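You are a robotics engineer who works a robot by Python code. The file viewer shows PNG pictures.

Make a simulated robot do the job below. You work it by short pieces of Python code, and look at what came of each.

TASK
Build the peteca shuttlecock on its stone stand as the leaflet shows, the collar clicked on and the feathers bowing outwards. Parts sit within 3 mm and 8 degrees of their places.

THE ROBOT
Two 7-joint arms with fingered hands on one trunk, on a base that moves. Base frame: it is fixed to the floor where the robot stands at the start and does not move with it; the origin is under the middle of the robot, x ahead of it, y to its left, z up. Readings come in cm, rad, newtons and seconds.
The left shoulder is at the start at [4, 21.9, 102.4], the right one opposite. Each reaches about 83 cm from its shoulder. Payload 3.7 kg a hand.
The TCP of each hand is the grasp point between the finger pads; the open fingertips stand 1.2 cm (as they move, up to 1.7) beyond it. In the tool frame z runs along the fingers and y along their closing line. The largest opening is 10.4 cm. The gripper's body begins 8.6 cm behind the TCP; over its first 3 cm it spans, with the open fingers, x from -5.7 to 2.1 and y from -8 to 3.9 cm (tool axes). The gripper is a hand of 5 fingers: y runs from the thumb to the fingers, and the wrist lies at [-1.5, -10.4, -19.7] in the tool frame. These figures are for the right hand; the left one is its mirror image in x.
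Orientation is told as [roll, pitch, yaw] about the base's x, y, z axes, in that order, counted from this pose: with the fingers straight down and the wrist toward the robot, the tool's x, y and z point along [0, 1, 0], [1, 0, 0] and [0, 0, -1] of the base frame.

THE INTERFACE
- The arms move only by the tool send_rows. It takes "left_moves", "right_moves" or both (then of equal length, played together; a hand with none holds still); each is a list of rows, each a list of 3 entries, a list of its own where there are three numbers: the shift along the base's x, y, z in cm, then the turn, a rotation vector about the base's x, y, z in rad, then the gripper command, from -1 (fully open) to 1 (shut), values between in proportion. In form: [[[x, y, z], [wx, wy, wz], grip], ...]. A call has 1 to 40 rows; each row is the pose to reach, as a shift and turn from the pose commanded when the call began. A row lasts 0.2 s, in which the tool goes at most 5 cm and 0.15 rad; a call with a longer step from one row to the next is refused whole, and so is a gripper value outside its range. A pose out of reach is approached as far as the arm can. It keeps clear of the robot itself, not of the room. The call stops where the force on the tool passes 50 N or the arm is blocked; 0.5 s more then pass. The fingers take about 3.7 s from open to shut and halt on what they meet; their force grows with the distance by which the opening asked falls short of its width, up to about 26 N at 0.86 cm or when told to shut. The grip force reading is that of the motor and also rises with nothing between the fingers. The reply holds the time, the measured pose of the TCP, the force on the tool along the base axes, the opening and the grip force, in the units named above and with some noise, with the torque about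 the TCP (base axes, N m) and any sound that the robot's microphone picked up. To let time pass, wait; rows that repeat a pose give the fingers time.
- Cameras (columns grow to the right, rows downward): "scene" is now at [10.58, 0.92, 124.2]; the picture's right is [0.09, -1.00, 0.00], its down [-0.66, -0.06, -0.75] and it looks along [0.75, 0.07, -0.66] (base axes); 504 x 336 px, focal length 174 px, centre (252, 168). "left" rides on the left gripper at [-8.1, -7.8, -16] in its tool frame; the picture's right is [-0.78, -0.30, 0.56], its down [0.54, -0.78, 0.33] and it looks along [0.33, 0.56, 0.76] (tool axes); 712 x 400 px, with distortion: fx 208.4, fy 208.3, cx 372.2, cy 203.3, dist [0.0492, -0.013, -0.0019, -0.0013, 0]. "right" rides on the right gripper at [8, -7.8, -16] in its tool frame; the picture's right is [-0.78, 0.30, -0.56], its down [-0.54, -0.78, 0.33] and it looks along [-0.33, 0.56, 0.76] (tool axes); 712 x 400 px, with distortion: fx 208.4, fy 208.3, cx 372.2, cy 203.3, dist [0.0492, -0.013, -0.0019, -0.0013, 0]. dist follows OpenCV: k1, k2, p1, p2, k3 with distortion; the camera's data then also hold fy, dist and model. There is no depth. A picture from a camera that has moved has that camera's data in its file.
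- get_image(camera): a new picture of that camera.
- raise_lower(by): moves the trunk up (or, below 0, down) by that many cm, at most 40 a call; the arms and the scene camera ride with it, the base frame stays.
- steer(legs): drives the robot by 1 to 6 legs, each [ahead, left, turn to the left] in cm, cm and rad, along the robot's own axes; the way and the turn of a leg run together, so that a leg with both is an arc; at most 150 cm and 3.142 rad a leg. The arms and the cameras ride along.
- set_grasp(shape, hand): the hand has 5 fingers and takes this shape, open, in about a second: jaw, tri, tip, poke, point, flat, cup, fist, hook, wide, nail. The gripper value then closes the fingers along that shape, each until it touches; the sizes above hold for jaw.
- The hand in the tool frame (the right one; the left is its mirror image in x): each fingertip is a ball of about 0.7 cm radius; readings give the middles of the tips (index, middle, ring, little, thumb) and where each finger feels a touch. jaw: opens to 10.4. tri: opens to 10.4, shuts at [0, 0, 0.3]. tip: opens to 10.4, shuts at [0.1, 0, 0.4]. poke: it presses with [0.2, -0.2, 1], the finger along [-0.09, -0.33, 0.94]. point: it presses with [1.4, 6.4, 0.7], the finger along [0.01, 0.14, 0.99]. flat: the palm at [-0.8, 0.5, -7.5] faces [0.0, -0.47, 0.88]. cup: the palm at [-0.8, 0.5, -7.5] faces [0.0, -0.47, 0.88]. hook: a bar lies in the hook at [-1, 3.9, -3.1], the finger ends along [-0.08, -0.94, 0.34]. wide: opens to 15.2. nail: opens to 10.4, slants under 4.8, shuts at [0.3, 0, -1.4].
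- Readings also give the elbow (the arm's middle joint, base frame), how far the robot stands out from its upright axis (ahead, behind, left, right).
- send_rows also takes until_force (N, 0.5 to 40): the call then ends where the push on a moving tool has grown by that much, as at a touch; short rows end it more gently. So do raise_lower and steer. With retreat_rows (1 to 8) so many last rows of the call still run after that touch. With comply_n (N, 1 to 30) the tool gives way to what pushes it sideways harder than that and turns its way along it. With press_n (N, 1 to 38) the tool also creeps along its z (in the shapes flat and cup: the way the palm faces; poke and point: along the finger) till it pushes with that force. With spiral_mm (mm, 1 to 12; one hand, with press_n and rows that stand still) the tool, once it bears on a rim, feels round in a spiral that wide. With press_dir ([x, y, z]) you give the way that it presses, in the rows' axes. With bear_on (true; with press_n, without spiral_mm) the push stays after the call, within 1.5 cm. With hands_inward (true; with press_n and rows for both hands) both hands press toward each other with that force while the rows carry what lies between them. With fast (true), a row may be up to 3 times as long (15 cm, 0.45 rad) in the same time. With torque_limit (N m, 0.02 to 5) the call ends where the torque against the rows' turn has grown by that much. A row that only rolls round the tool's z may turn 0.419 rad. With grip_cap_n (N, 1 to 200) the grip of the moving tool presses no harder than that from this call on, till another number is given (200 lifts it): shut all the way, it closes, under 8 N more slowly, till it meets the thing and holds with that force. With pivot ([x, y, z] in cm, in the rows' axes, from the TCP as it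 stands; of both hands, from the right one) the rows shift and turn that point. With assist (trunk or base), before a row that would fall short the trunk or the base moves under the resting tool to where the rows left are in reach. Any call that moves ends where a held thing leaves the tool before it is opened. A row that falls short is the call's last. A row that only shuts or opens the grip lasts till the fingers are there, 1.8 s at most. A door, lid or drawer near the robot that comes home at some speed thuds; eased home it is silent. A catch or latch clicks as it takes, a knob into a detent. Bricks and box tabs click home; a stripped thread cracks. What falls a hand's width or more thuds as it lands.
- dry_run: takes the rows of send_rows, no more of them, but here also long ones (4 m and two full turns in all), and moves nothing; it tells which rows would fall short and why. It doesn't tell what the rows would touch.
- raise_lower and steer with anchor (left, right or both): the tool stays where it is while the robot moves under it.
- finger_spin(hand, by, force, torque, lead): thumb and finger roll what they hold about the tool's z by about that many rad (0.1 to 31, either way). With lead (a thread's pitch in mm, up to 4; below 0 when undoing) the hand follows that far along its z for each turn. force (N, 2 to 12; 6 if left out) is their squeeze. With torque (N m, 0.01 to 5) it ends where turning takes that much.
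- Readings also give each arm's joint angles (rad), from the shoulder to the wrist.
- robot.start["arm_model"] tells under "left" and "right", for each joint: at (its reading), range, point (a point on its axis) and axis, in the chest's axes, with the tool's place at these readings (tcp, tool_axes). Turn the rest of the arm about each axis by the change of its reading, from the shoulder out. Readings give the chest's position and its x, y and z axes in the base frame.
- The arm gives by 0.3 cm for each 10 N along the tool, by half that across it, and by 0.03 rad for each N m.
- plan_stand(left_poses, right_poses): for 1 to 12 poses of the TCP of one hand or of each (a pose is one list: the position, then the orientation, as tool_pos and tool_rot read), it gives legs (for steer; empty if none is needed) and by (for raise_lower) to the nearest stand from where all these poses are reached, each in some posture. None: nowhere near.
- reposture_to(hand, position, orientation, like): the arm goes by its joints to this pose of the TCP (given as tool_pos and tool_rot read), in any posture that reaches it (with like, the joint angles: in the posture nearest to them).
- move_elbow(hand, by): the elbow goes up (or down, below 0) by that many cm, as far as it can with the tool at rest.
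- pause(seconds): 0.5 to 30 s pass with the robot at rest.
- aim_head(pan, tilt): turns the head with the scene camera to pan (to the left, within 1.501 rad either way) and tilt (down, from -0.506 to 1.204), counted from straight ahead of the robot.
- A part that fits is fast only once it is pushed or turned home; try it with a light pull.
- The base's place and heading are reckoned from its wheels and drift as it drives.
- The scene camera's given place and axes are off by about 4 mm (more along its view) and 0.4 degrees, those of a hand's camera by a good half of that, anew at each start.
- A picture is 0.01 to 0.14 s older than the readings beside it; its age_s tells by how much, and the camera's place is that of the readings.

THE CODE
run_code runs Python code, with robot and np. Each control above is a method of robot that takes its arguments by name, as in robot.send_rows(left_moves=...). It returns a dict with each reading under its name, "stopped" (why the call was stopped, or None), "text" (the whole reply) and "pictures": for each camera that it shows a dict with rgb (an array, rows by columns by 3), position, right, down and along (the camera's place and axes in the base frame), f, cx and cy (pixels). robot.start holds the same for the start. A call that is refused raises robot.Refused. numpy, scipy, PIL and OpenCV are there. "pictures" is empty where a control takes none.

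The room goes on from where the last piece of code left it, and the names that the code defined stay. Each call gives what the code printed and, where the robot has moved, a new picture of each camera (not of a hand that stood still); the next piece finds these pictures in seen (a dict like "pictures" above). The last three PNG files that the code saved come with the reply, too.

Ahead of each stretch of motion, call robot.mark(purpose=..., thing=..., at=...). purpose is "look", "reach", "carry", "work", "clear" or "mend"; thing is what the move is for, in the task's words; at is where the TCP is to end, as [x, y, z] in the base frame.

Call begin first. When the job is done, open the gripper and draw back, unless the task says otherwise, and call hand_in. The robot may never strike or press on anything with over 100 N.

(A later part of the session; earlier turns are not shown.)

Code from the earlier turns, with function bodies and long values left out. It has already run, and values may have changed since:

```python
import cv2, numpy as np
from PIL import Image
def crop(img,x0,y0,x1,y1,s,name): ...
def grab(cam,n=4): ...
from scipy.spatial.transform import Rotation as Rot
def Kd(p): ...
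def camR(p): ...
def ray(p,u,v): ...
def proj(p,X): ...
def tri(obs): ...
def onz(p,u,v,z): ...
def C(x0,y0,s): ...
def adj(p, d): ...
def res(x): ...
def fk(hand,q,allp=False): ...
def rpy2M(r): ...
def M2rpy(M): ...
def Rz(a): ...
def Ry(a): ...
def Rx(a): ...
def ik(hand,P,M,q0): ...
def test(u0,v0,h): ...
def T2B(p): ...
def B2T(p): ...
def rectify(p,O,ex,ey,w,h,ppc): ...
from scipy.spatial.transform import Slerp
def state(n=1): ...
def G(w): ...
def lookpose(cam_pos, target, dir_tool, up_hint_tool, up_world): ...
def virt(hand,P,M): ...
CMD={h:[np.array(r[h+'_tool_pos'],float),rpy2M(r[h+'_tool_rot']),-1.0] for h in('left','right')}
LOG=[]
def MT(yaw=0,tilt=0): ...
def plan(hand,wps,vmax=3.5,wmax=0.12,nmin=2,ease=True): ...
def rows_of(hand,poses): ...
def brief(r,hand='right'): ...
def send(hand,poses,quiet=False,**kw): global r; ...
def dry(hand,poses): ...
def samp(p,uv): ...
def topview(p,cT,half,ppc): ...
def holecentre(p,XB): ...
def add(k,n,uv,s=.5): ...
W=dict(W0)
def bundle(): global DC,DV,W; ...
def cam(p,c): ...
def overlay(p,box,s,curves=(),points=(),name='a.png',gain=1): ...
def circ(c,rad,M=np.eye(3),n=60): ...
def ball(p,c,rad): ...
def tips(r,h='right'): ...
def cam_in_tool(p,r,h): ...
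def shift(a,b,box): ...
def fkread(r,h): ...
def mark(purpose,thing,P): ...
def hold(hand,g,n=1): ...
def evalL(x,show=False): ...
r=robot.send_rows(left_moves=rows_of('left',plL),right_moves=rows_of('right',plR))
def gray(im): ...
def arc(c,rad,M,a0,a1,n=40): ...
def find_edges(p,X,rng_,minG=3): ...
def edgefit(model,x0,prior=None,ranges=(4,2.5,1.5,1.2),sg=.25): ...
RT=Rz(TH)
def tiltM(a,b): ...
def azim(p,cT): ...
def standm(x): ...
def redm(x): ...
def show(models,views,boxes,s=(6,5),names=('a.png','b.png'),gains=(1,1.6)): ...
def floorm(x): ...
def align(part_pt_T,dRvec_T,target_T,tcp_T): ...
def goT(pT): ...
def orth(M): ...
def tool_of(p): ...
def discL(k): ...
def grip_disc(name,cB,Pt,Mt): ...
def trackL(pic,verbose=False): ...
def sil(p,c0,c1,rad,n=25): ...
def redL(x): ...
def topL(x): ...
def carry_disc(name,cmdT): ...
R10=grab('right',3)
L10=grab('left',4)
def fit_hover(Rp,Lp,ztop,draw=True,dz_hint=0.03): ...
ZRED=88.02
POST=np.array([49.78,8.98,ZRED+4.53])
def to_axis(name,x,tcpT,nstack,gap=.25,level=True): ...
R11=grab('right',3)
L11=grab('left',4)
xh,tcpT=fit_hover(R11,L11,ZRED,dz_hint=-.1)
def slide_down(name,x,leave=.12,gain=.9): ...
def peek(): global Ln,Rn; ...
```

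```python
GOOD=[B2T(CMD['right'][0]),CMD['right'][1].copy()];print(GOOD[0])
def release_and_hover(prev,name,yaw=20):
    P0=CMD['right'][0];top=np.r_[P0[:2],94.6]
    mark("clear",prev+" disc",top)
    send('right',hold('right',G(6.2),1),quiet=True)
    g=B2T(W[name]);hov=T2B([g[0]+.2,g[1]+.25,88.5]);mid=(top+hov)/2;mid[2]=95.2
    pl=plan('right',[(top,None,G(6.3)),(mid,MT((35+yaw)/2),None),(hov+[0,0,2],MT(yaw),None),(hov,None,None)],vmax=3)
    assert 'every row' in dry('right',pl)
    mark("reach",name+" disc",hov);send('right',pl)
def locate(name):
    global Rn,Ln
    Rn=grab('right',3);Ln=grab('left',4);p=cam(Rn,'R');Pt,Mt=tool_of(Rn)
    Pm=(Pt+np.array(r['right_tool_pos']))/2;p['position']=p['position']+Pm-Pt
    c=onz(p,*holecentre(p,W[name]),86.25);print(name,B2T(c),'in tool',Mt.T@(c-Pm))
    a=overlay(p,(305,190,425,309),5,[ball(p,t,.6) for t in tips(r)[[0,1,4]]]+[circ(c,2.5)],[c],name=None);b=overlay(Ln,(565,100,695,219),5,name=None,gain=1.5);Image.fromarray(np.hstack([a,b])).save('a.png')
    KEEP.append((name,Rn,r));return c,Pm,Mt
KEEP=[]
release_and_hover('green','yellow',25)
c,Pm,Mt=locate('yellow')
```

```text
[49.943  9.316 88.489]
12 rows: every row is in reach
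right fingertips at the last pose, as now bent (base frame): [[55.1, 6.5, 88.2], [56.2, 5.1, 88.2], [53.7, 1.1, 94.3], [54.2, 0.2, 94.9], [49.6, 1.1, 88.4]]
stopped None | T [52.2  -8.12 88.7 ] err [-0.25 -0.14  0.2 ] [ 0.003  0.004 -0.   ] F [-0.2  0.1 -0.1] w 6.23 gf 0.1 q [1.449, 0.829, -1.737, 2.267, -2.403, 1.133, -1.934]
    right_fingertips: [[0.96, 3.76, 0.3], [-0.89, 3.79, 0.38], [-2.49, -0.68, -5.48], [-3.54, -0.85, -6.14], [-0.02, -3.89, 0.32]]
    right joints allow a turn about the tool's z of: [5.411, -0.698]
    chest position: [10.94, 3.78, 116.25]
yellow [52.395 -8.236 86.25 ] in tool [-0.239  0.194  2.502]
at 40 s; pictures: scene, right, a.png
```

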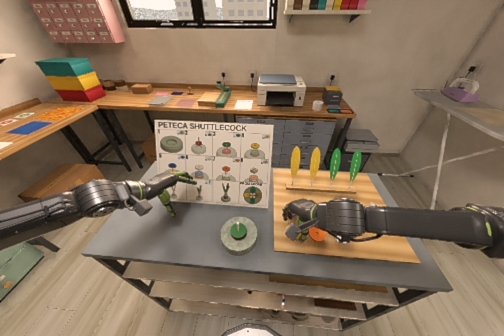

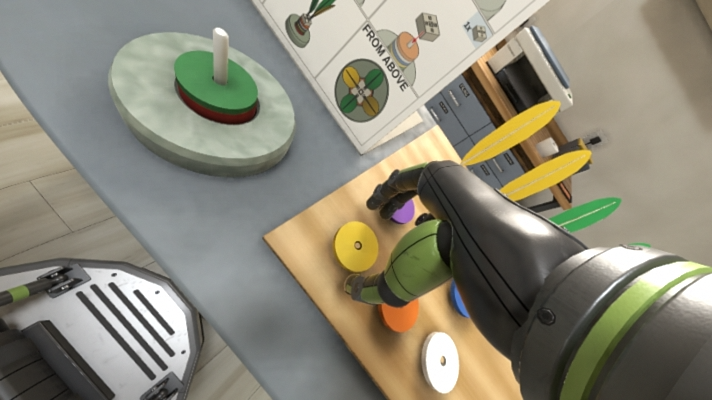

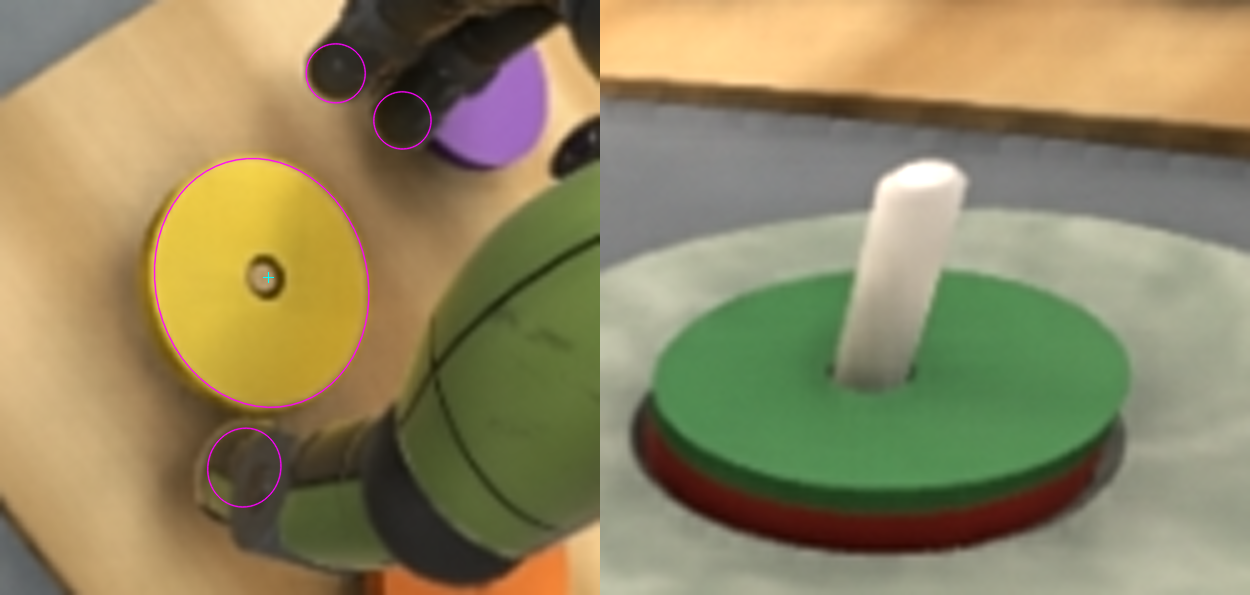

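```python
def touches(r): return [t for t in r.get('right_touch',[]) if t is not None and not isinstance(t,str) and len(t)==3]
def carry_disc(name,z=93.45):
    P0,M0,_=CMD['right'];p0=B2T(P0);e=np.r_[GOOD[0][:2],z];mid=.45*p0+.55*e;mid[2]=e[2]+.9
    pl=plan('right',[(P0+[0,0,1.2],None,None)],vmax=.6,ease=False);keep=CMD['right'];CMD['right']=list(pl[-1])
    Mm=Slerp([0,1],Rot.from_matrix([M0,GOOD[1]]))(.6).as_matrix()
    pl+=plan('right',[(P0+[0,0,3.0],None,None),(T2B(mid),Mm,None),(T2B(e+[0,0,.9]),GOOD[1],None),(T2B(e),None,None)],vmax=3);CMD['right']=keep
    mark("carry",name+" disc",pl[-1][0]);send('right',pl)
grip_disc('yellow',c+T2B([-.07,0,0]),Pm,Mt);print(r['right_touch'])
assert len(touches(r))==3 and 3.9<r['right_width']<5.1
carry_disc('yellow')
R11=grab('right',3);L11=grab('left',4)
xh,tcpT=fit_hover(R11,L11,ZRED+.6,dz_hint=0);print('offset',xh[3:6]-xh[:3])
```

```text
shift [ 0.198 -0.125 -2.473]
stopped None | T [52.41 -8.28 86.16] err [-0.24 -0.18  0.13] [ 0.003  0.004 -0.   ] F [-0.3  0.9  0.1] w 4.13 gf 9.1 q [1.391, 0.82, -1.761, 2.227, -2.477, 1.096, -1.929]
    right_mean force: [-0.17, -0.44, -0.04]
    right_fingertips: [[0.94, 2.69, 0.42], [-0.88, 2.76, 0.28], [-2.49, -0.77, -6.2], [-3.62, -0.77, -6.78], [-0.04, -2.95, 0.29]]
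    right_touch: [[0.8, 2.28, 0.36], [-0.61, 2.22, 0.33], -, -, [0.03, -2.5, 0.28]]
    right joints allow a turn about the tool's z of: [5.411, -0.698]
    chest position: [10.93, 3.77, 116.25]
[[0.8, 2.28, 0.36], [-0.61, 2.22, 0.33], None, None, [0.03, -2.5, 0.28]]
stopped None | T [49.56  9.14 93.59] err [-0.39 -0.18  0.14] [ 0.006  0.003 -0.001] F [ 0.6 -0.3 -0.2] w 4.08 gf 9.1 q [1.541, 0.272, -1.653, 2.073, -2.271, 1.297, -1.834]
    right_fingertips: [[0.94, 2.69, 0.42], [-0.86, 2.71, 0.38], [-2.52, -0.46, -6.49], [-3.75, -0.58, -7.05], [0.08, -3.03, 0.29]]
    right_touch: [[0.79, 2.16, 0.4], [-0.6, 2.21, 0.42], -, -, [0.1, -2.49, 0.28]]
    right joints allow a turn about the tool's z of: [5.934, -0.698]
    chest position: [10.9, 3.85, 116.31]
stack [49.779  8.932 88.581] disc [49.5    9.143 93.607] tilt [-0.014 -0.016] radii [2.504 0.447 2.508] cam [ 0.168 -0.024] med 0.113 tool [49.462  9.096 93.506]
sd [0.037 0.09  0.098 0.034 0.088 0.072 0.003 0.003]
offset [-0.279  0.211  5.026]
at 47 s; pictures: scene, right, a.png
```

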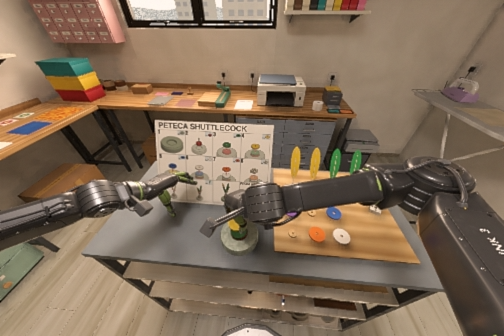

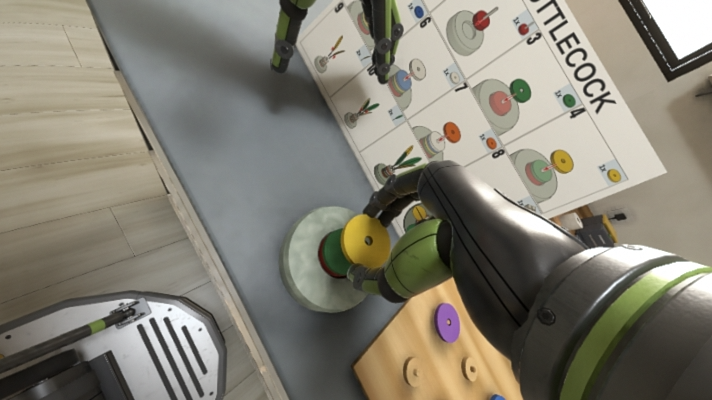

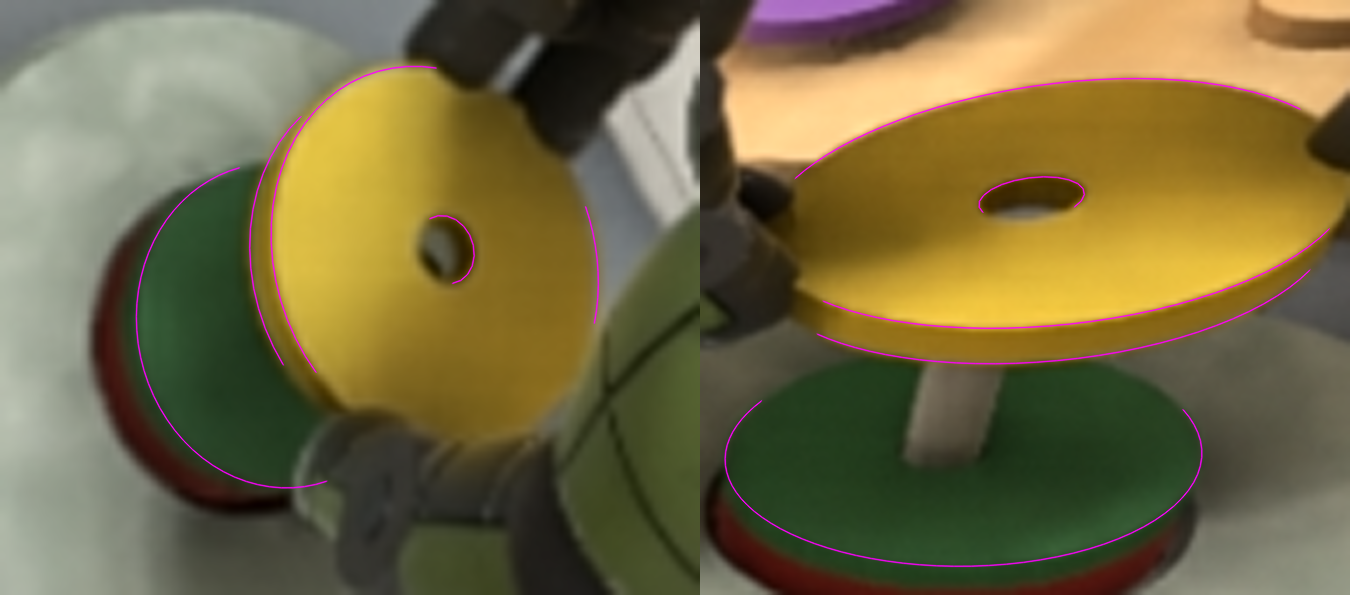

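```python
def finish_disc(name,n):
    global xh,tcpT,R11,L11
    if np.linalg.norm((xh[3:6]-xh[:3])[:2])>.17 or np.abs(xh[6:8]).max()>.03:
        to_axis(name,xh,tcpT,n,gap=.18)
        R11=grab('right',3);L11=grab('left',4)
        xh,tcpT=fit_hover(R11,L11,ZRED+.6*n,dz_hint=0);print('offset',xh[3:6]-xh[:3])
    assert np.linalg.norm((xh[3:6]-xh[:3])[:2])<.22 and np.linalg.norm(xh[:2]-POST[:2])<.25
    slide_down(name,xh,leave=.18);peek();print(B2T(CMD['right'][0]))
finish_disc('yellow',1)
```

```text
shift [ 0.277 -0.209 -0.317]
stopped None | T [49.92  9.09 93.34] err [-0.31 -0.02  0.21] [ 0.002  0.006 -0.002] F [ 0.8  0.1 -0.6] w 4.08 gf 9.0 q [1.532, 0.288, -1.649, 2.063, -2.26, 1.271, -1.85]
    right_fingertips: [[0.94, 2.69, 0.42], [-0.86, 2.71, 0.38], [-2.52, -0.46, -6.49], [-3.75, -0.58, -7.05], [0.08, -3.03, 0.29]]
    right_touch: [[0.83, 2.22, 0.3], [-0.62, 2.21, 0.34], -, -, [0.15, -2.48, 0.24]]
    right joints allow a turn about the tool's z of: [6.109, -0.698]
    chest position: [10.91, 3.86, 116.31]
stack [49.689  9.149 88.829] disc [49.671  9.273 93.563] tilt [-0.003  0.004] radii [2.466 0.436 2.478] cam [-0.066 -0.196] med 0.119 tool [49.947  8.934 93.202]
sd [0.049 0.12  0.129 0.048 0.121 0.099 0.003 0.003]
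offset [-0.018  0.124  4.734]
stopped stopped in row 7 (right hand): the force on the tool changed by as much as was asked; the commanded pose now lies on the row's line, as far along as the tool got | T [50.04  9.09 92.68] err [-0.2  0.1  3.5] [ 0.002  0.006 -0.002] F [ 0.8  0.  -0.7] w 4.05 gf 9.2 q [1.522, 0.288, -1.66, 2.058, -2.278, 1.262, -1.848]
    right_fingertips: [[0.94, 2.69, 0.42], [-0.78, 2.59, 0.39], [-2.52, -0.46, -6.49], [-3.75, -0.58, -7.05], [0.08, -3.03, 0.29]]
    right_touch: [[0.8, 2.25, 0.39], [-0.61, 2.23, 0.37], -, -, [0.18, -2.51, 0.27]]
    right joints allow a turn about the tool's z of: [5.76, -0.698]
    chest position: [10.9, 3.86, 116.31]
    stopped in row 7 (right hand): the force on the tool changed by as much as was asked; the commanded pose now lies on the row's line, as far along as the tool got
[50.039  9.093 92.68 ]
at 49 s; pictures: scene, right, a.png
```

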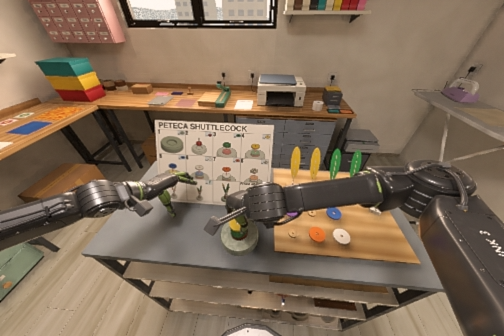

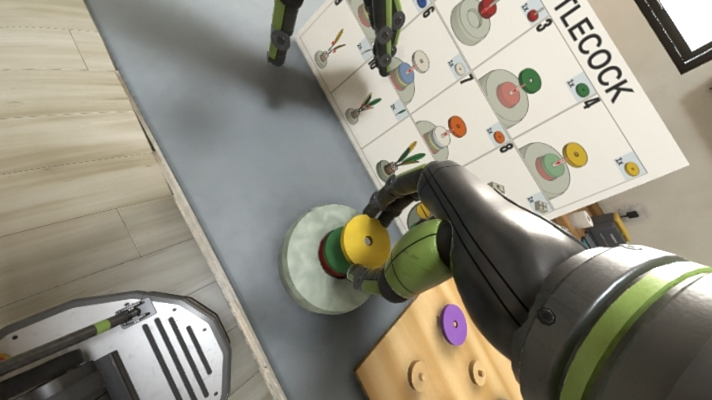

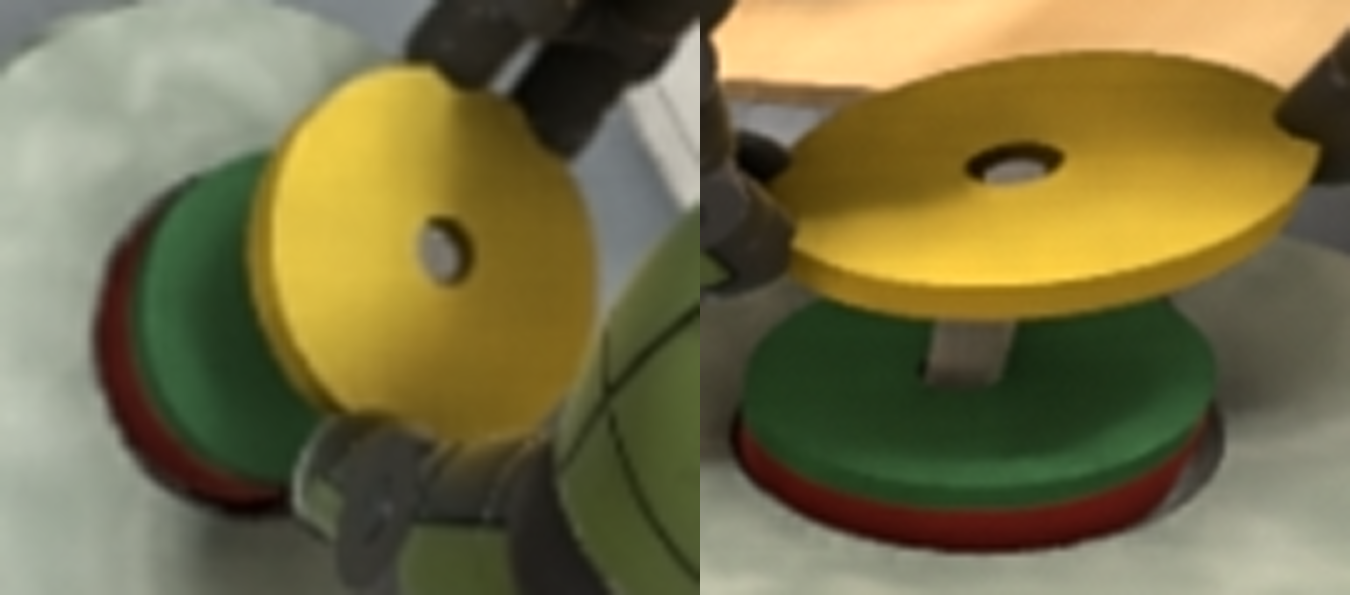

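```python
def send(hand,poses,quiet=False,**kw):
    global r
    r=robot.send_rows(**{hand+'_moves':rows_of(hand,poses)},**kw);LOG.append(r)
    CMD[hand]=[np.array(poses[-1][0]),poses[-1][1],poses[-1][2]]
    if r['stopped'] or 'press_n' in kw:
        Pm=np.array(r[hand+'_tool_pos'],float)-T2B([-.25,-.08,.15])
        if np.linalg.norm((Pm-CMD[hand][0])[:2])<.35: CMD[hand][0][2]=Pm[2]
        else: CMD[hand][0]=Pm
        if Rot.from_matrix(rpy2M(r[hand+'_tool_rot'])@CMD[hand][1].T).magnitude()>0.02: CMD[hand][1]=rpy2M(r[hand+'_tool_rot'])
    if not quiet or r['stopped']: brief(r,hand)
    return r
CMD['right'][0]=T2B([50.24,8.99,92.53])
x2,_=fit_hover(Rn,Ln,ZRED+.6,dz_hint=-.1,draw=False);rem=x2[5]-x2[2]-.6-.15;print(rem)
assert 3.1<rem<3.6
P=CMD['right'][0]+T2B([-.07,0,-rem]);mark("carry","yellow disc",P)
send('right',plan('right',[(P,None,None)],vmax=.45),until_force=6);peek()
```

```text
stack [49.824  9.129 88.776] disc [49.809  9.172 92.874] tilt [-0.005  0.002] radii [2.481 0.445 2.488] cam [-0.027 -0.103] med 0.11 tool [50.023  8.957 92.664]
sd [0.043 0.104 0.112 0.042 0.104 0.089 0.003 0.003]
3.348114114332404
stopped None | T [49.91  8.95 89.2 ] err [-0.26 -0.04  0.02] [ 0.001  0.005 -0.001] F [1.3 0.1 0.1] w 4.12 gf 9.4 q [1.456, 0.284, -1.719, 2.039, -2.375, 1.227, -1.827]
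    right_fingertips: [[0.76, 2.72, 0.41], [-0.88, 2.59, 0.4], [-2.52, -0.46, -6.49], [-3.75, -0.58, -7.05], [0.01, -3.02, 0.33]]
    right_touch: [[0.75, 2.17, 0.43], [-0.59, 2.26, 0.46], -, -, [0.13, -2.48, 0.35]]
    right joints allow a turn about the tool's z of: [5.236, -0.698]
    chest position: [10.9, 3.86, 116.31]
at 52 s; pictures: scene, right, a.png
```

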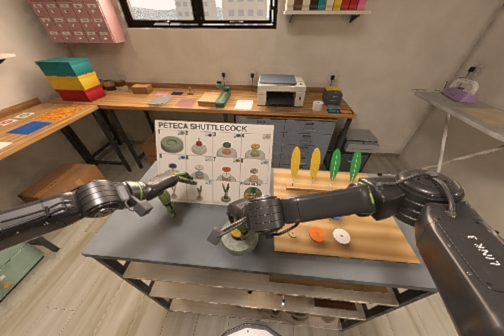

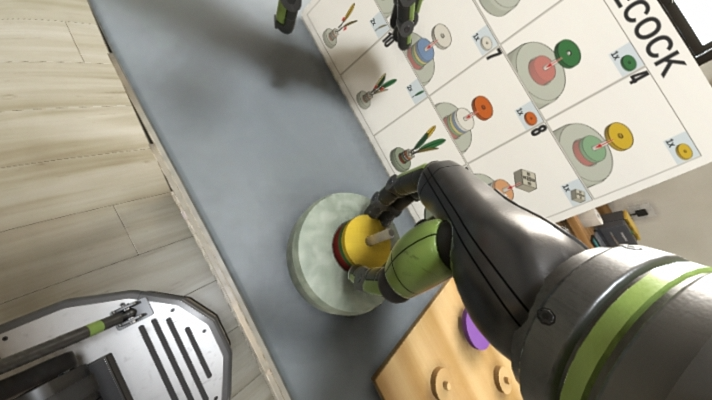

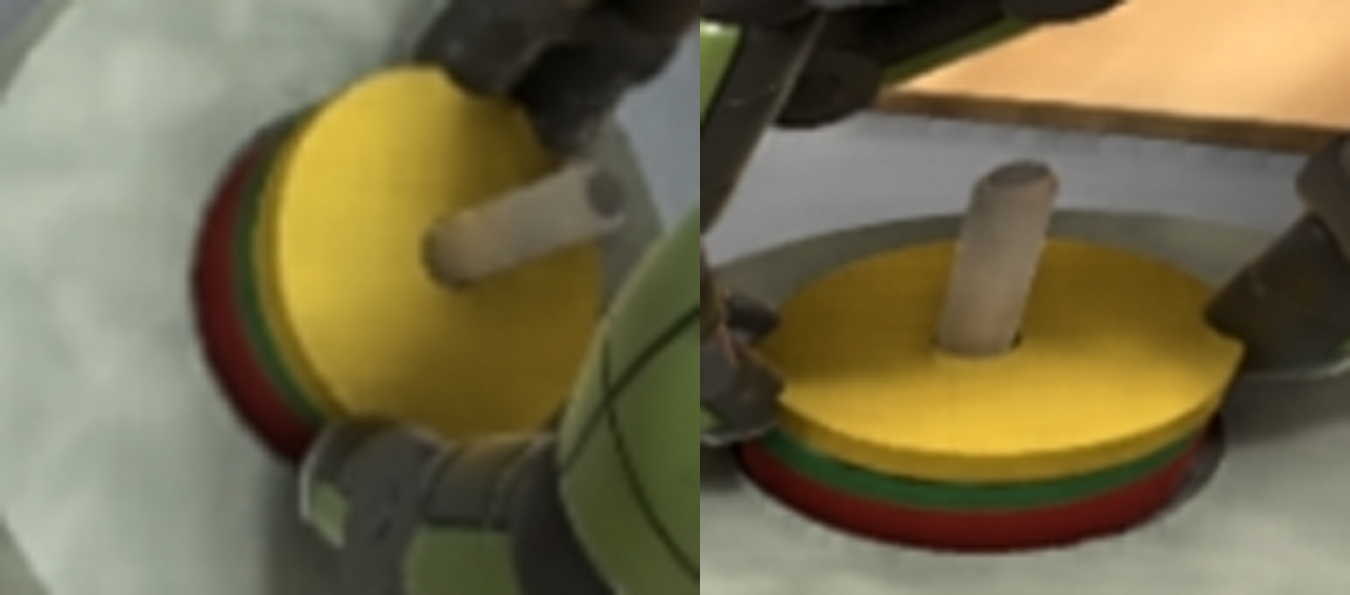

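```python
GOOD[0]=np.array([50.05,9.15,0]);GOOD[1]=Slerp([0,1],Rot.from_matrix([GOOD[1],CMD['right'][1]]))(.5).as_matrix()
release_and_hover('yellow','blue',12)
c,Pm,Mt=locate('blue')
```

```text
17 rows: every row is in reach
right fingertips at the last pose, as now bent (base frame): [[67.6, -6.8, 88.3], [68.2, -8.3, 88.3], [64.9, -11.7, 94.5], [65.3, -12.9, 95.1], [60.9, -10.8, 88.4]]
stopped None | T [ 60.95 -22.92  88.81] err [-0.26 -0.02  0.31] [-0.002  0.004 -0.   ] F [-0.2 -0.1 -0.4] w 6.36 gf 0.0 q [1.475, 1.094, -1.71, 1.981, -2.204, 0.925, -2.234]
    right_fingertips: [[0.83, 3.79, 0.41], [-0.76, 3.8, 0.32], [-2.55, -0.71, -5.59], [-3.61, -0.78, -6.19], [0.02, -3.97, 0.24]]
    right joints allow a turn about the tool's z of: [5.585, -0.349]
    chest position: [10.86, 3.69, 116.21]
blue [ 60.928 -23.288  86.25 ] in tool [-0.381 -0.056  2.5  ]
at 57 s; pictures: scene, right, a.png
```

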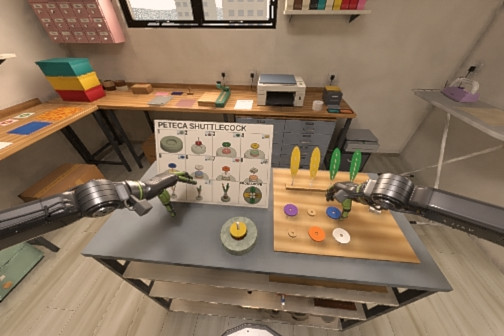

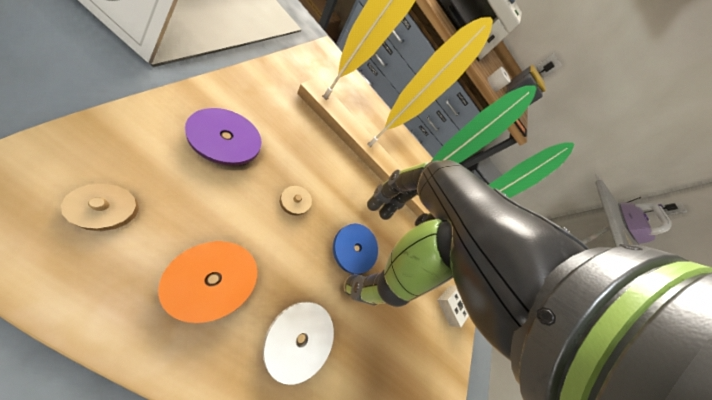

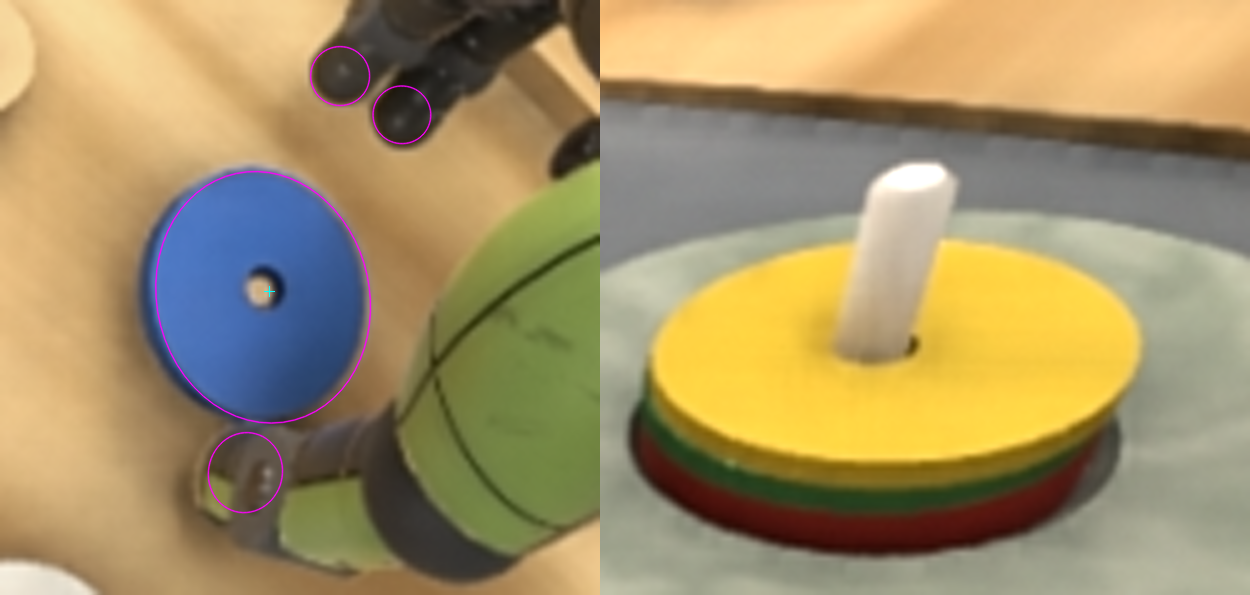

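```python
def rimfit(p,c):
    def m(x):
        d=T2B([x[0],x[1],86.25]);a=azim(p,B2T(d));return [(p,arc(d,2.5,RT,a+95,a+270,30)),(p,arc(d-[0,0,.6],2.5,RT,a-70,a+45,24))]
    x,sd,md,n=edgefit(m,B2T(c)[:2],ranges=(2.5,1.8,1.2));return T2B(np.r_[x,86.25])
def locate(name):
    global Rn,Ln
    Rn=grab('right',3);Ln=grab('left',4);p=cam(Rn,'R');Pt,Mt=tool_of(Rn)
    Pm=(Pt+np.array(r['right_tool_pos']))/2;p['position']=p['position']+Pm-Pt
    c=rimfit(p,onz(p,*holecentre(p,W[name]),86.25));print(name,B2T(c),'in tool',Mt.T@(c-Pm))
    pl_=trackL(Ln)
    def pm(x):
        t=T2B([x[0],x[1],POST[2]]);return sil(pl_,t-[0,0,1.3],t-[0,0,.25],x[2],10)+[(pl_,arc(t,x[3],RT,0,350,24))]
    x,sd,md,n=edgefit(pm,np.r_[POST[:2],.41,.29],prior=np.array([.2,.2,.02,.02]),ranges=(2.5,1.8,1.2));POST[:2]=x[:2];print('post',x,md)
    a=overlay(p,(305,190,425,309),5,[ball(p,t,.6) for t in tips(r)[[0,1,4]]]+[circ(c,2.5)],[c],name=None);b=overlay(pl_,(565,100,695,219),5,[X for q,X in pm(x)],name=None,gain=1.3);Image.fromarray(np.hstack([a,b])).save('b.png')
    KEEP.append((name,Rn,r));return c,Pm,Mt
def fit_hover(Rp,Lp,ztop,draw=True,dz_hint=-.05):
    pL=trackL(Lp);pR0=cam(Rp,'R');Pt,Mt=tool_of(Rp);Pm=(Pt+np.array(r['right_tool_pos']))/2;pR0['position']=pR0['position']+Pm-Pt;c0=B2T(Pm+Mt@[0,-.1,dz_hint])
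    def model(x):
        pR=adj(pR0,np.r_[x[10],x[11],0,0,0,0]);c=T2B(x[:3]);d=T2B(x[3:6]);M=tiltM(x[6],x[7]);aL=azim(pL,x[:3]);aR=azim(pR,x[:3]);gap=c0[2]-ztop
        wl=115 if gap>4.6 else 95 if gap>3.5 else 85;wr=(85,90) if gap>4.6 else (65,80)
        return [(pL,arc(c,x[12],RT,aL-wl,aL+wl,60)),(pR,arc(c,x[12],RT,aR-wr[1],aR+wr[0],40)),
           (pL,arc(d,x[8],M,aL-40,aL+70,30)),(pL,arc(d,x[8],M,aL+125,aL+250,30)),(pL,arc(d-.6*M[:,2],x[8],M,aL-40,aL+70,30)),(pL,arc(d,x[9],M,aL+60,aL+300,16)),
           (pR,arc(d,x[8],M,aR-110,aR+20,25)),(pR,arc(d,x[8],M,aR+140,aR+178,10)),(pR,arc(d,x[9],M,aR+80,aR+280,12)),(pR,arc(d-.6*M[:,2],x[8],M,aR-65,aR+15,15))]
    x,sd,m,n=edgefit(model,np.r_[POST[:2],ztop,c0,0,0,2.49,.445,0,0,2.5],prior=np.array([.3,.3,.01,.5,.5,.3,.1,.1,.03,.02,.15,.15,.03]),ranges=(3,2.2,1.6,1.2,1.0))
    print('stack',x[:3],'disc',x[3:6],'tilt',x[6:8],'radii',x[[8,9,12]],'cam',x[10:12],'med',round(m,3),'tool',B2T(Pm))
    if draw:
        ms=model(x);a=overlay(ms[1][0],(305,205,405,290),7,[X for q,X in ms if q is not pL],name=None);b=overlay(pL,(570,85,700,204),5,[X for q,X in ms if q is pL],name=None,gain=1.5)
        Image.fromarray(np.hstack([a,b])).save('a.png')
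    x[:2]=POST[:2];return x,B2T(Pm)
def fetch(name,n):
    global xh,tcpT,R11,L11
    c,Pm,Mt=locate(name)
    grip_disc(name,c,Pm,Mt)
    assert len(touches(r))==3 and 3.9<r['right_width']<5.1
    carry_disc(name)
    R11=grab('right',3);L11=grab('left',4)
    xh,tcpT=fit_hover(R11,L11,ZRED+.6*n);print('offset',xh[3:6]-xh[:3])
fetch('blue',2)
```

```text
blue [ 60.939 -23.164  86.25 ] in tool [-0.262 -0.02   2.5  ]
post [49.818  8.973  0.406  0.285] 0.07122432181481786
shift [ 0.023 -0.265 -2.469]
stopped None | T [ 60.94 -23.11  86.33] err [-0.3   0.05  0.3 ] [-0.002  0.004 -0.001] F [-0.4 -0.1  0.7] w 4.15 gf 9.2 q [1.419, 1.082, -1.724, 1.951, -2.265, 0.878, -2.21]
    right_mean force: [-0.34, 0.02, 0.05]
    right_fingertips: [[0.87, 2.7, 0.45], [-0.79, 2.72, 0.41], [-2.48, -0.7, -6.21], [-3.56, -0.88, -6.76], [0.02, -2.93, 0.27]]
    right_touch: [[0.57, 2.17, 0.42], [-0.87, 2.22, 0.38], -, -, [-0.13, -2.54, 0.29]]
    right joints allow a turn about the tool's z of: [5.585, -0.349]
    chest position: [10.84, 3.7, 116.21]
stopped None | T [49.83  9.18 93.69] err [-0.22  0.03  0.24] [0.005 0.003 0.   ] F [ 0.   0.5 -0.7] w 4.13 gf 9.6 q [1.534, 0.279, -1.639, 2.066, -2.26, 1.29, -1.85]
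    right_fingertips: [[0.87, 2.7, 0.45], [-0.9, 2.63, 0.48], [-2.5, -0.52, -6.62], [-3.64, -0.58, -7.09], [0.02, -2.93, 0.27]]
    right_touch: [[0.65, 2.21, 0.37], [-0.8, 2.16, 0.42], -, -, [-0.13, -2.51, 0.34]]
    right joints allow a turn about the tool's z of: [5.934, -0.698]
    chest position: [10.83, 3.96, 116.25]
stack [49.79   8.903 89.221] disc [49.866  8.913 93.618] tilt [0.02  0.018] radii [2.503 0.448 2.51 ] cam [0.029 0.126] med 0.103 tool [49.836  9.161 93.716]
offset [ 0.048 -0.06   4.397]
at 66 s; pictures: scene, right, b.png, a.png
```

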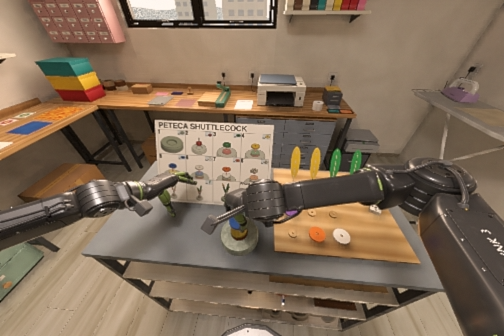

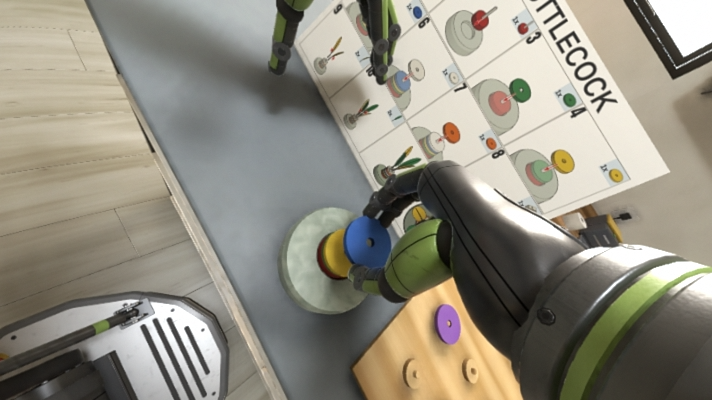

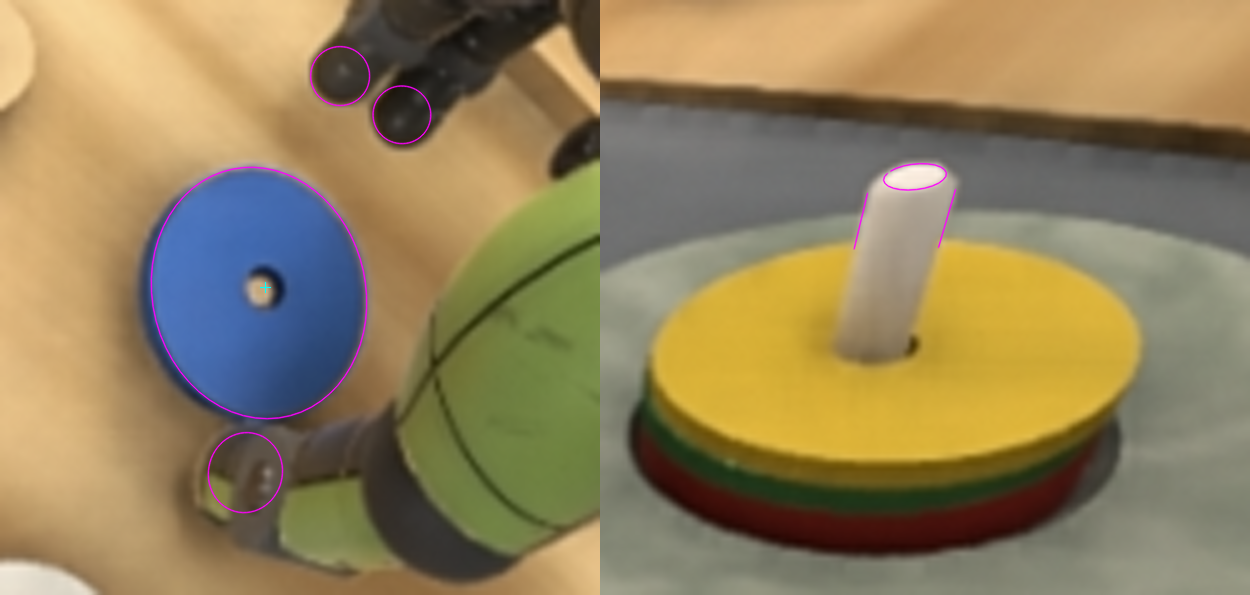

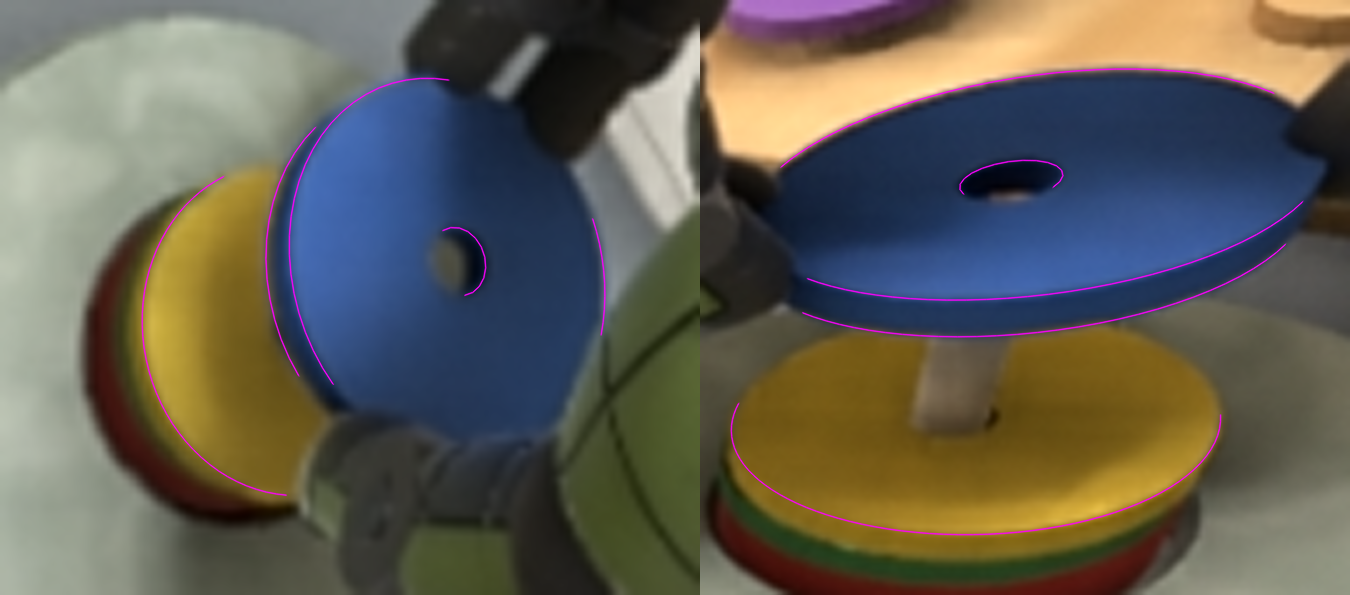

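```python
def slide_down(name,x,leave=.12,gain=.9):
    off=x[3:6]-x[:3];P0,M0,g=CMD['right'];corr=T2B([-gain*off[0],-gain*off[1],0]);tot=off[2]-.6-leave
    M1=RT@Rot.from_rotvec([-.7*x[6],-.7*x[7],0]).as_matrix()@RT.T@M0
    gap=x[5]-.6-POST[2];zs=[min(.05,gap/3)]
    while zs[-1]<gap-.35: zs.append(zs[-1]+.25)
    while zs[-1]<gap+.45: zs.append(zs[-1]+.14)
    n=int(np.ceil((tot-.3-zs[-1])/.45));zs+=list(np.linspace(zs[-1],tot-.3,n+1)[1:])+[tot-.1,tot]
    pl=[(P0+corr-[0,0,z],M1,g) for z in zs]
    mark("carry",name+" disc",pl[-1][0]);send('right',pl,until_force=6)
finish_disc('blue',2)
```

```text
stopped None | T [49.73  9.13 90.04] err [-0.28 -0.07  0.21] [-0.001  0.002  0.001] F [ 0.2 -0.3 -0.4] w 4.18 gf 8.3 q [1.473, 0.264, -1.712, 2.047, -2.368, 1.271, -1.824]
    right_fingertips: [[0.95, 2.61, 0.39], [-0.85, 2.73, 0.32], [-2.5, -0.52, -6.62], [-3.64, -0.58, -7.09], [0.02, -2.93, 0.27]]
    right_touch: [[0.7, 2.17, 0.4], [-0.7, 2.22, 0.34], -, -, [-0.19, -2.49, 0.25]]
    right joints allow a turn about the tool's z of: [5.236, -0.698]
    chest position: [10.83, 3.96, 116.24]
[50.007  9.204 89.833]
at 69 s; pictures: scene, right, a.png
```

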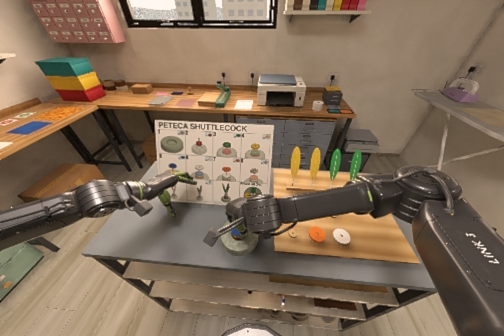

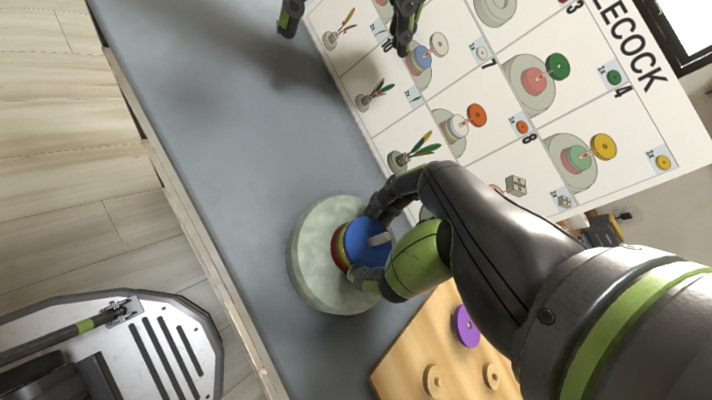

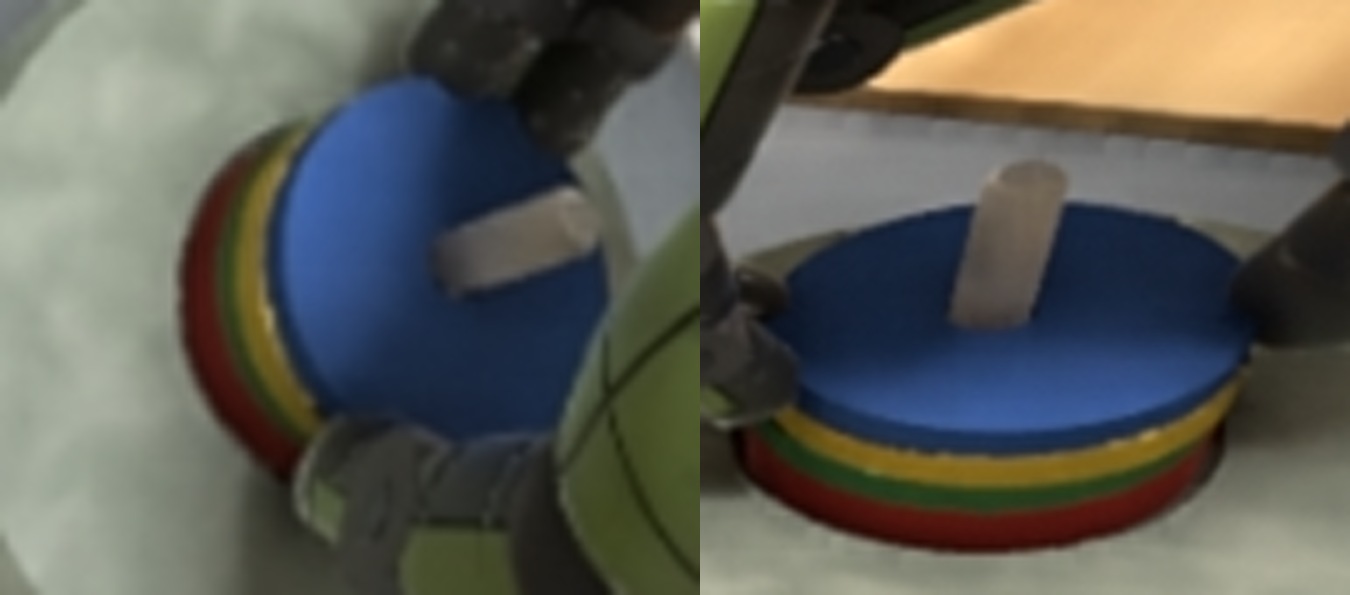

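```python
def release_and_hover(prev,name,yaw=20):
    P0=CMD['right'][0];top=np.r_[P0[:2],94.6]
    mark("clear",prev+" disc",top)
    send('right',hold('right',G(6.2),1),quiet=True)
    g=B2T(W[name]);hov=T2B([g[0]+.25,g[1]+.08,88.45]);mid=(top+hov)/2;mid[2]=95.2
    pl=plan('right',[(top,None,G(6.3)),(mid,MT((35+yaw)/2),None),(hov+[0,0,2],MT(yaw),None),(hov,None,None)],vmax=3)
    assert 'every row' in dry('right',pl)
    mark("reach",name+" disc",hov);send('right',pl);assert not r['stopped']
release_and_hover('blue','white',20)
fetch('white',3)
```

```text
17 rows: every row is in reach
right fingertips at the last pose, as now bent (base frame): [[58.9, -8.6, 88.2], [59.8, -10.0, 88.2], [57.0, -13.9, 94.4], [57.5, -14.8, 94.9], [52.9, -13.5, 88.3]]
stopped None | T [ 52.38 -23.22  88.72] err [-0.28  0.04  0.27] [0.005 0.003 0.003] F [-0.8  0.5  0.1] w 6.3 gf 0.0 q [1.463, 1.309, -1.759, 2.257, -2.25, 0.867, -2.304]
    right_fingertips: [[0.9, 3.89, 0.43], [-0.76, 3.8, 0.35], [-2.55, -0.68, -5.65], [-3.61, -0.82, -6.13], [-0.03, -3.97, 0.23]]
    right joints allow a turn about the tool's z of: [5.76, -0.349]
    chest position: [10.96, 3.72, 116.26]
white [ 52.374 -23.413  86.25 ] in tool [-0.271 -0.093  2.477]
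post [49.746  8.945  0.411  0.286] 0.06353323907677369
shift [-0.004 -0.273 -2.449]
stopped None | T [ 52.45 -23.64  86.29] err [-0.21 -0.1   0.29] [0.005 0.003 0.003] F [1.5 0.1 1.2] w 3.92 gf 9.1 q [1.401, 1.304, -1.778, 2.22, -2.321, 0.812, -2.285]
    right_mean force: [0.2, 0.18, 0.1]
    right_fingertips: [[0.92, 2.76, 0.36], [-0.86, 2.53, 0.34], [-2.3, -0.69, -6.12], [-3.56, -0.72, -6.8], [0.01, -2.94, 0.31]]
    right_touch: [[0.79, 2.25, 0.44], [-0.68, 2.04, 0.4], -, -, [0.11, -2.52, 0.3]]
    right joints allow a turn about the tool's z of: [5.76, -0.349]
    chest position: [10.97, 3.72, 116.26]
stopped None | T [49.59  8.9  93.57] err [-0.46 -0.25  0.12] [-0.001  0.005 -0.004] F [ 0.3 -1.  -0.7] w 3.87 gf 8.5 q [1.52, 0.281, -1.628, 2.072, -2.267, 1.307, -1.854]
    right_fingertips: [[0.92, 2.76, 0.36], [-0.86, 2.53, 0.34], [-2.48, -0.39, -6.62], [-3.72, -0.6, -6.98], [0.03, -2.94, 0.25]]
    right_touch: [[0.83, 2.34, 0.43], [-0.73, 2.07, 0.45], -, -, [0.18, -2.46, 0.3]]
    right joints allow a turn about the tool's z of: [5.934, -0.698]
    chest position: [10.75, 4.01, 116.34]
stack [49.762  8.871 89.819] disc [49.383  9.109 93.767] tilt [0.084 0.027] radii [2.4   0.556 2.497] cam [ 0.333 -0.072] med 0.151 tool [49.601  8.963 93.55 ]
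offset [-0.363  0.164  3.947]
at 82 s; pictures: scene, right, b.png, a.png
```

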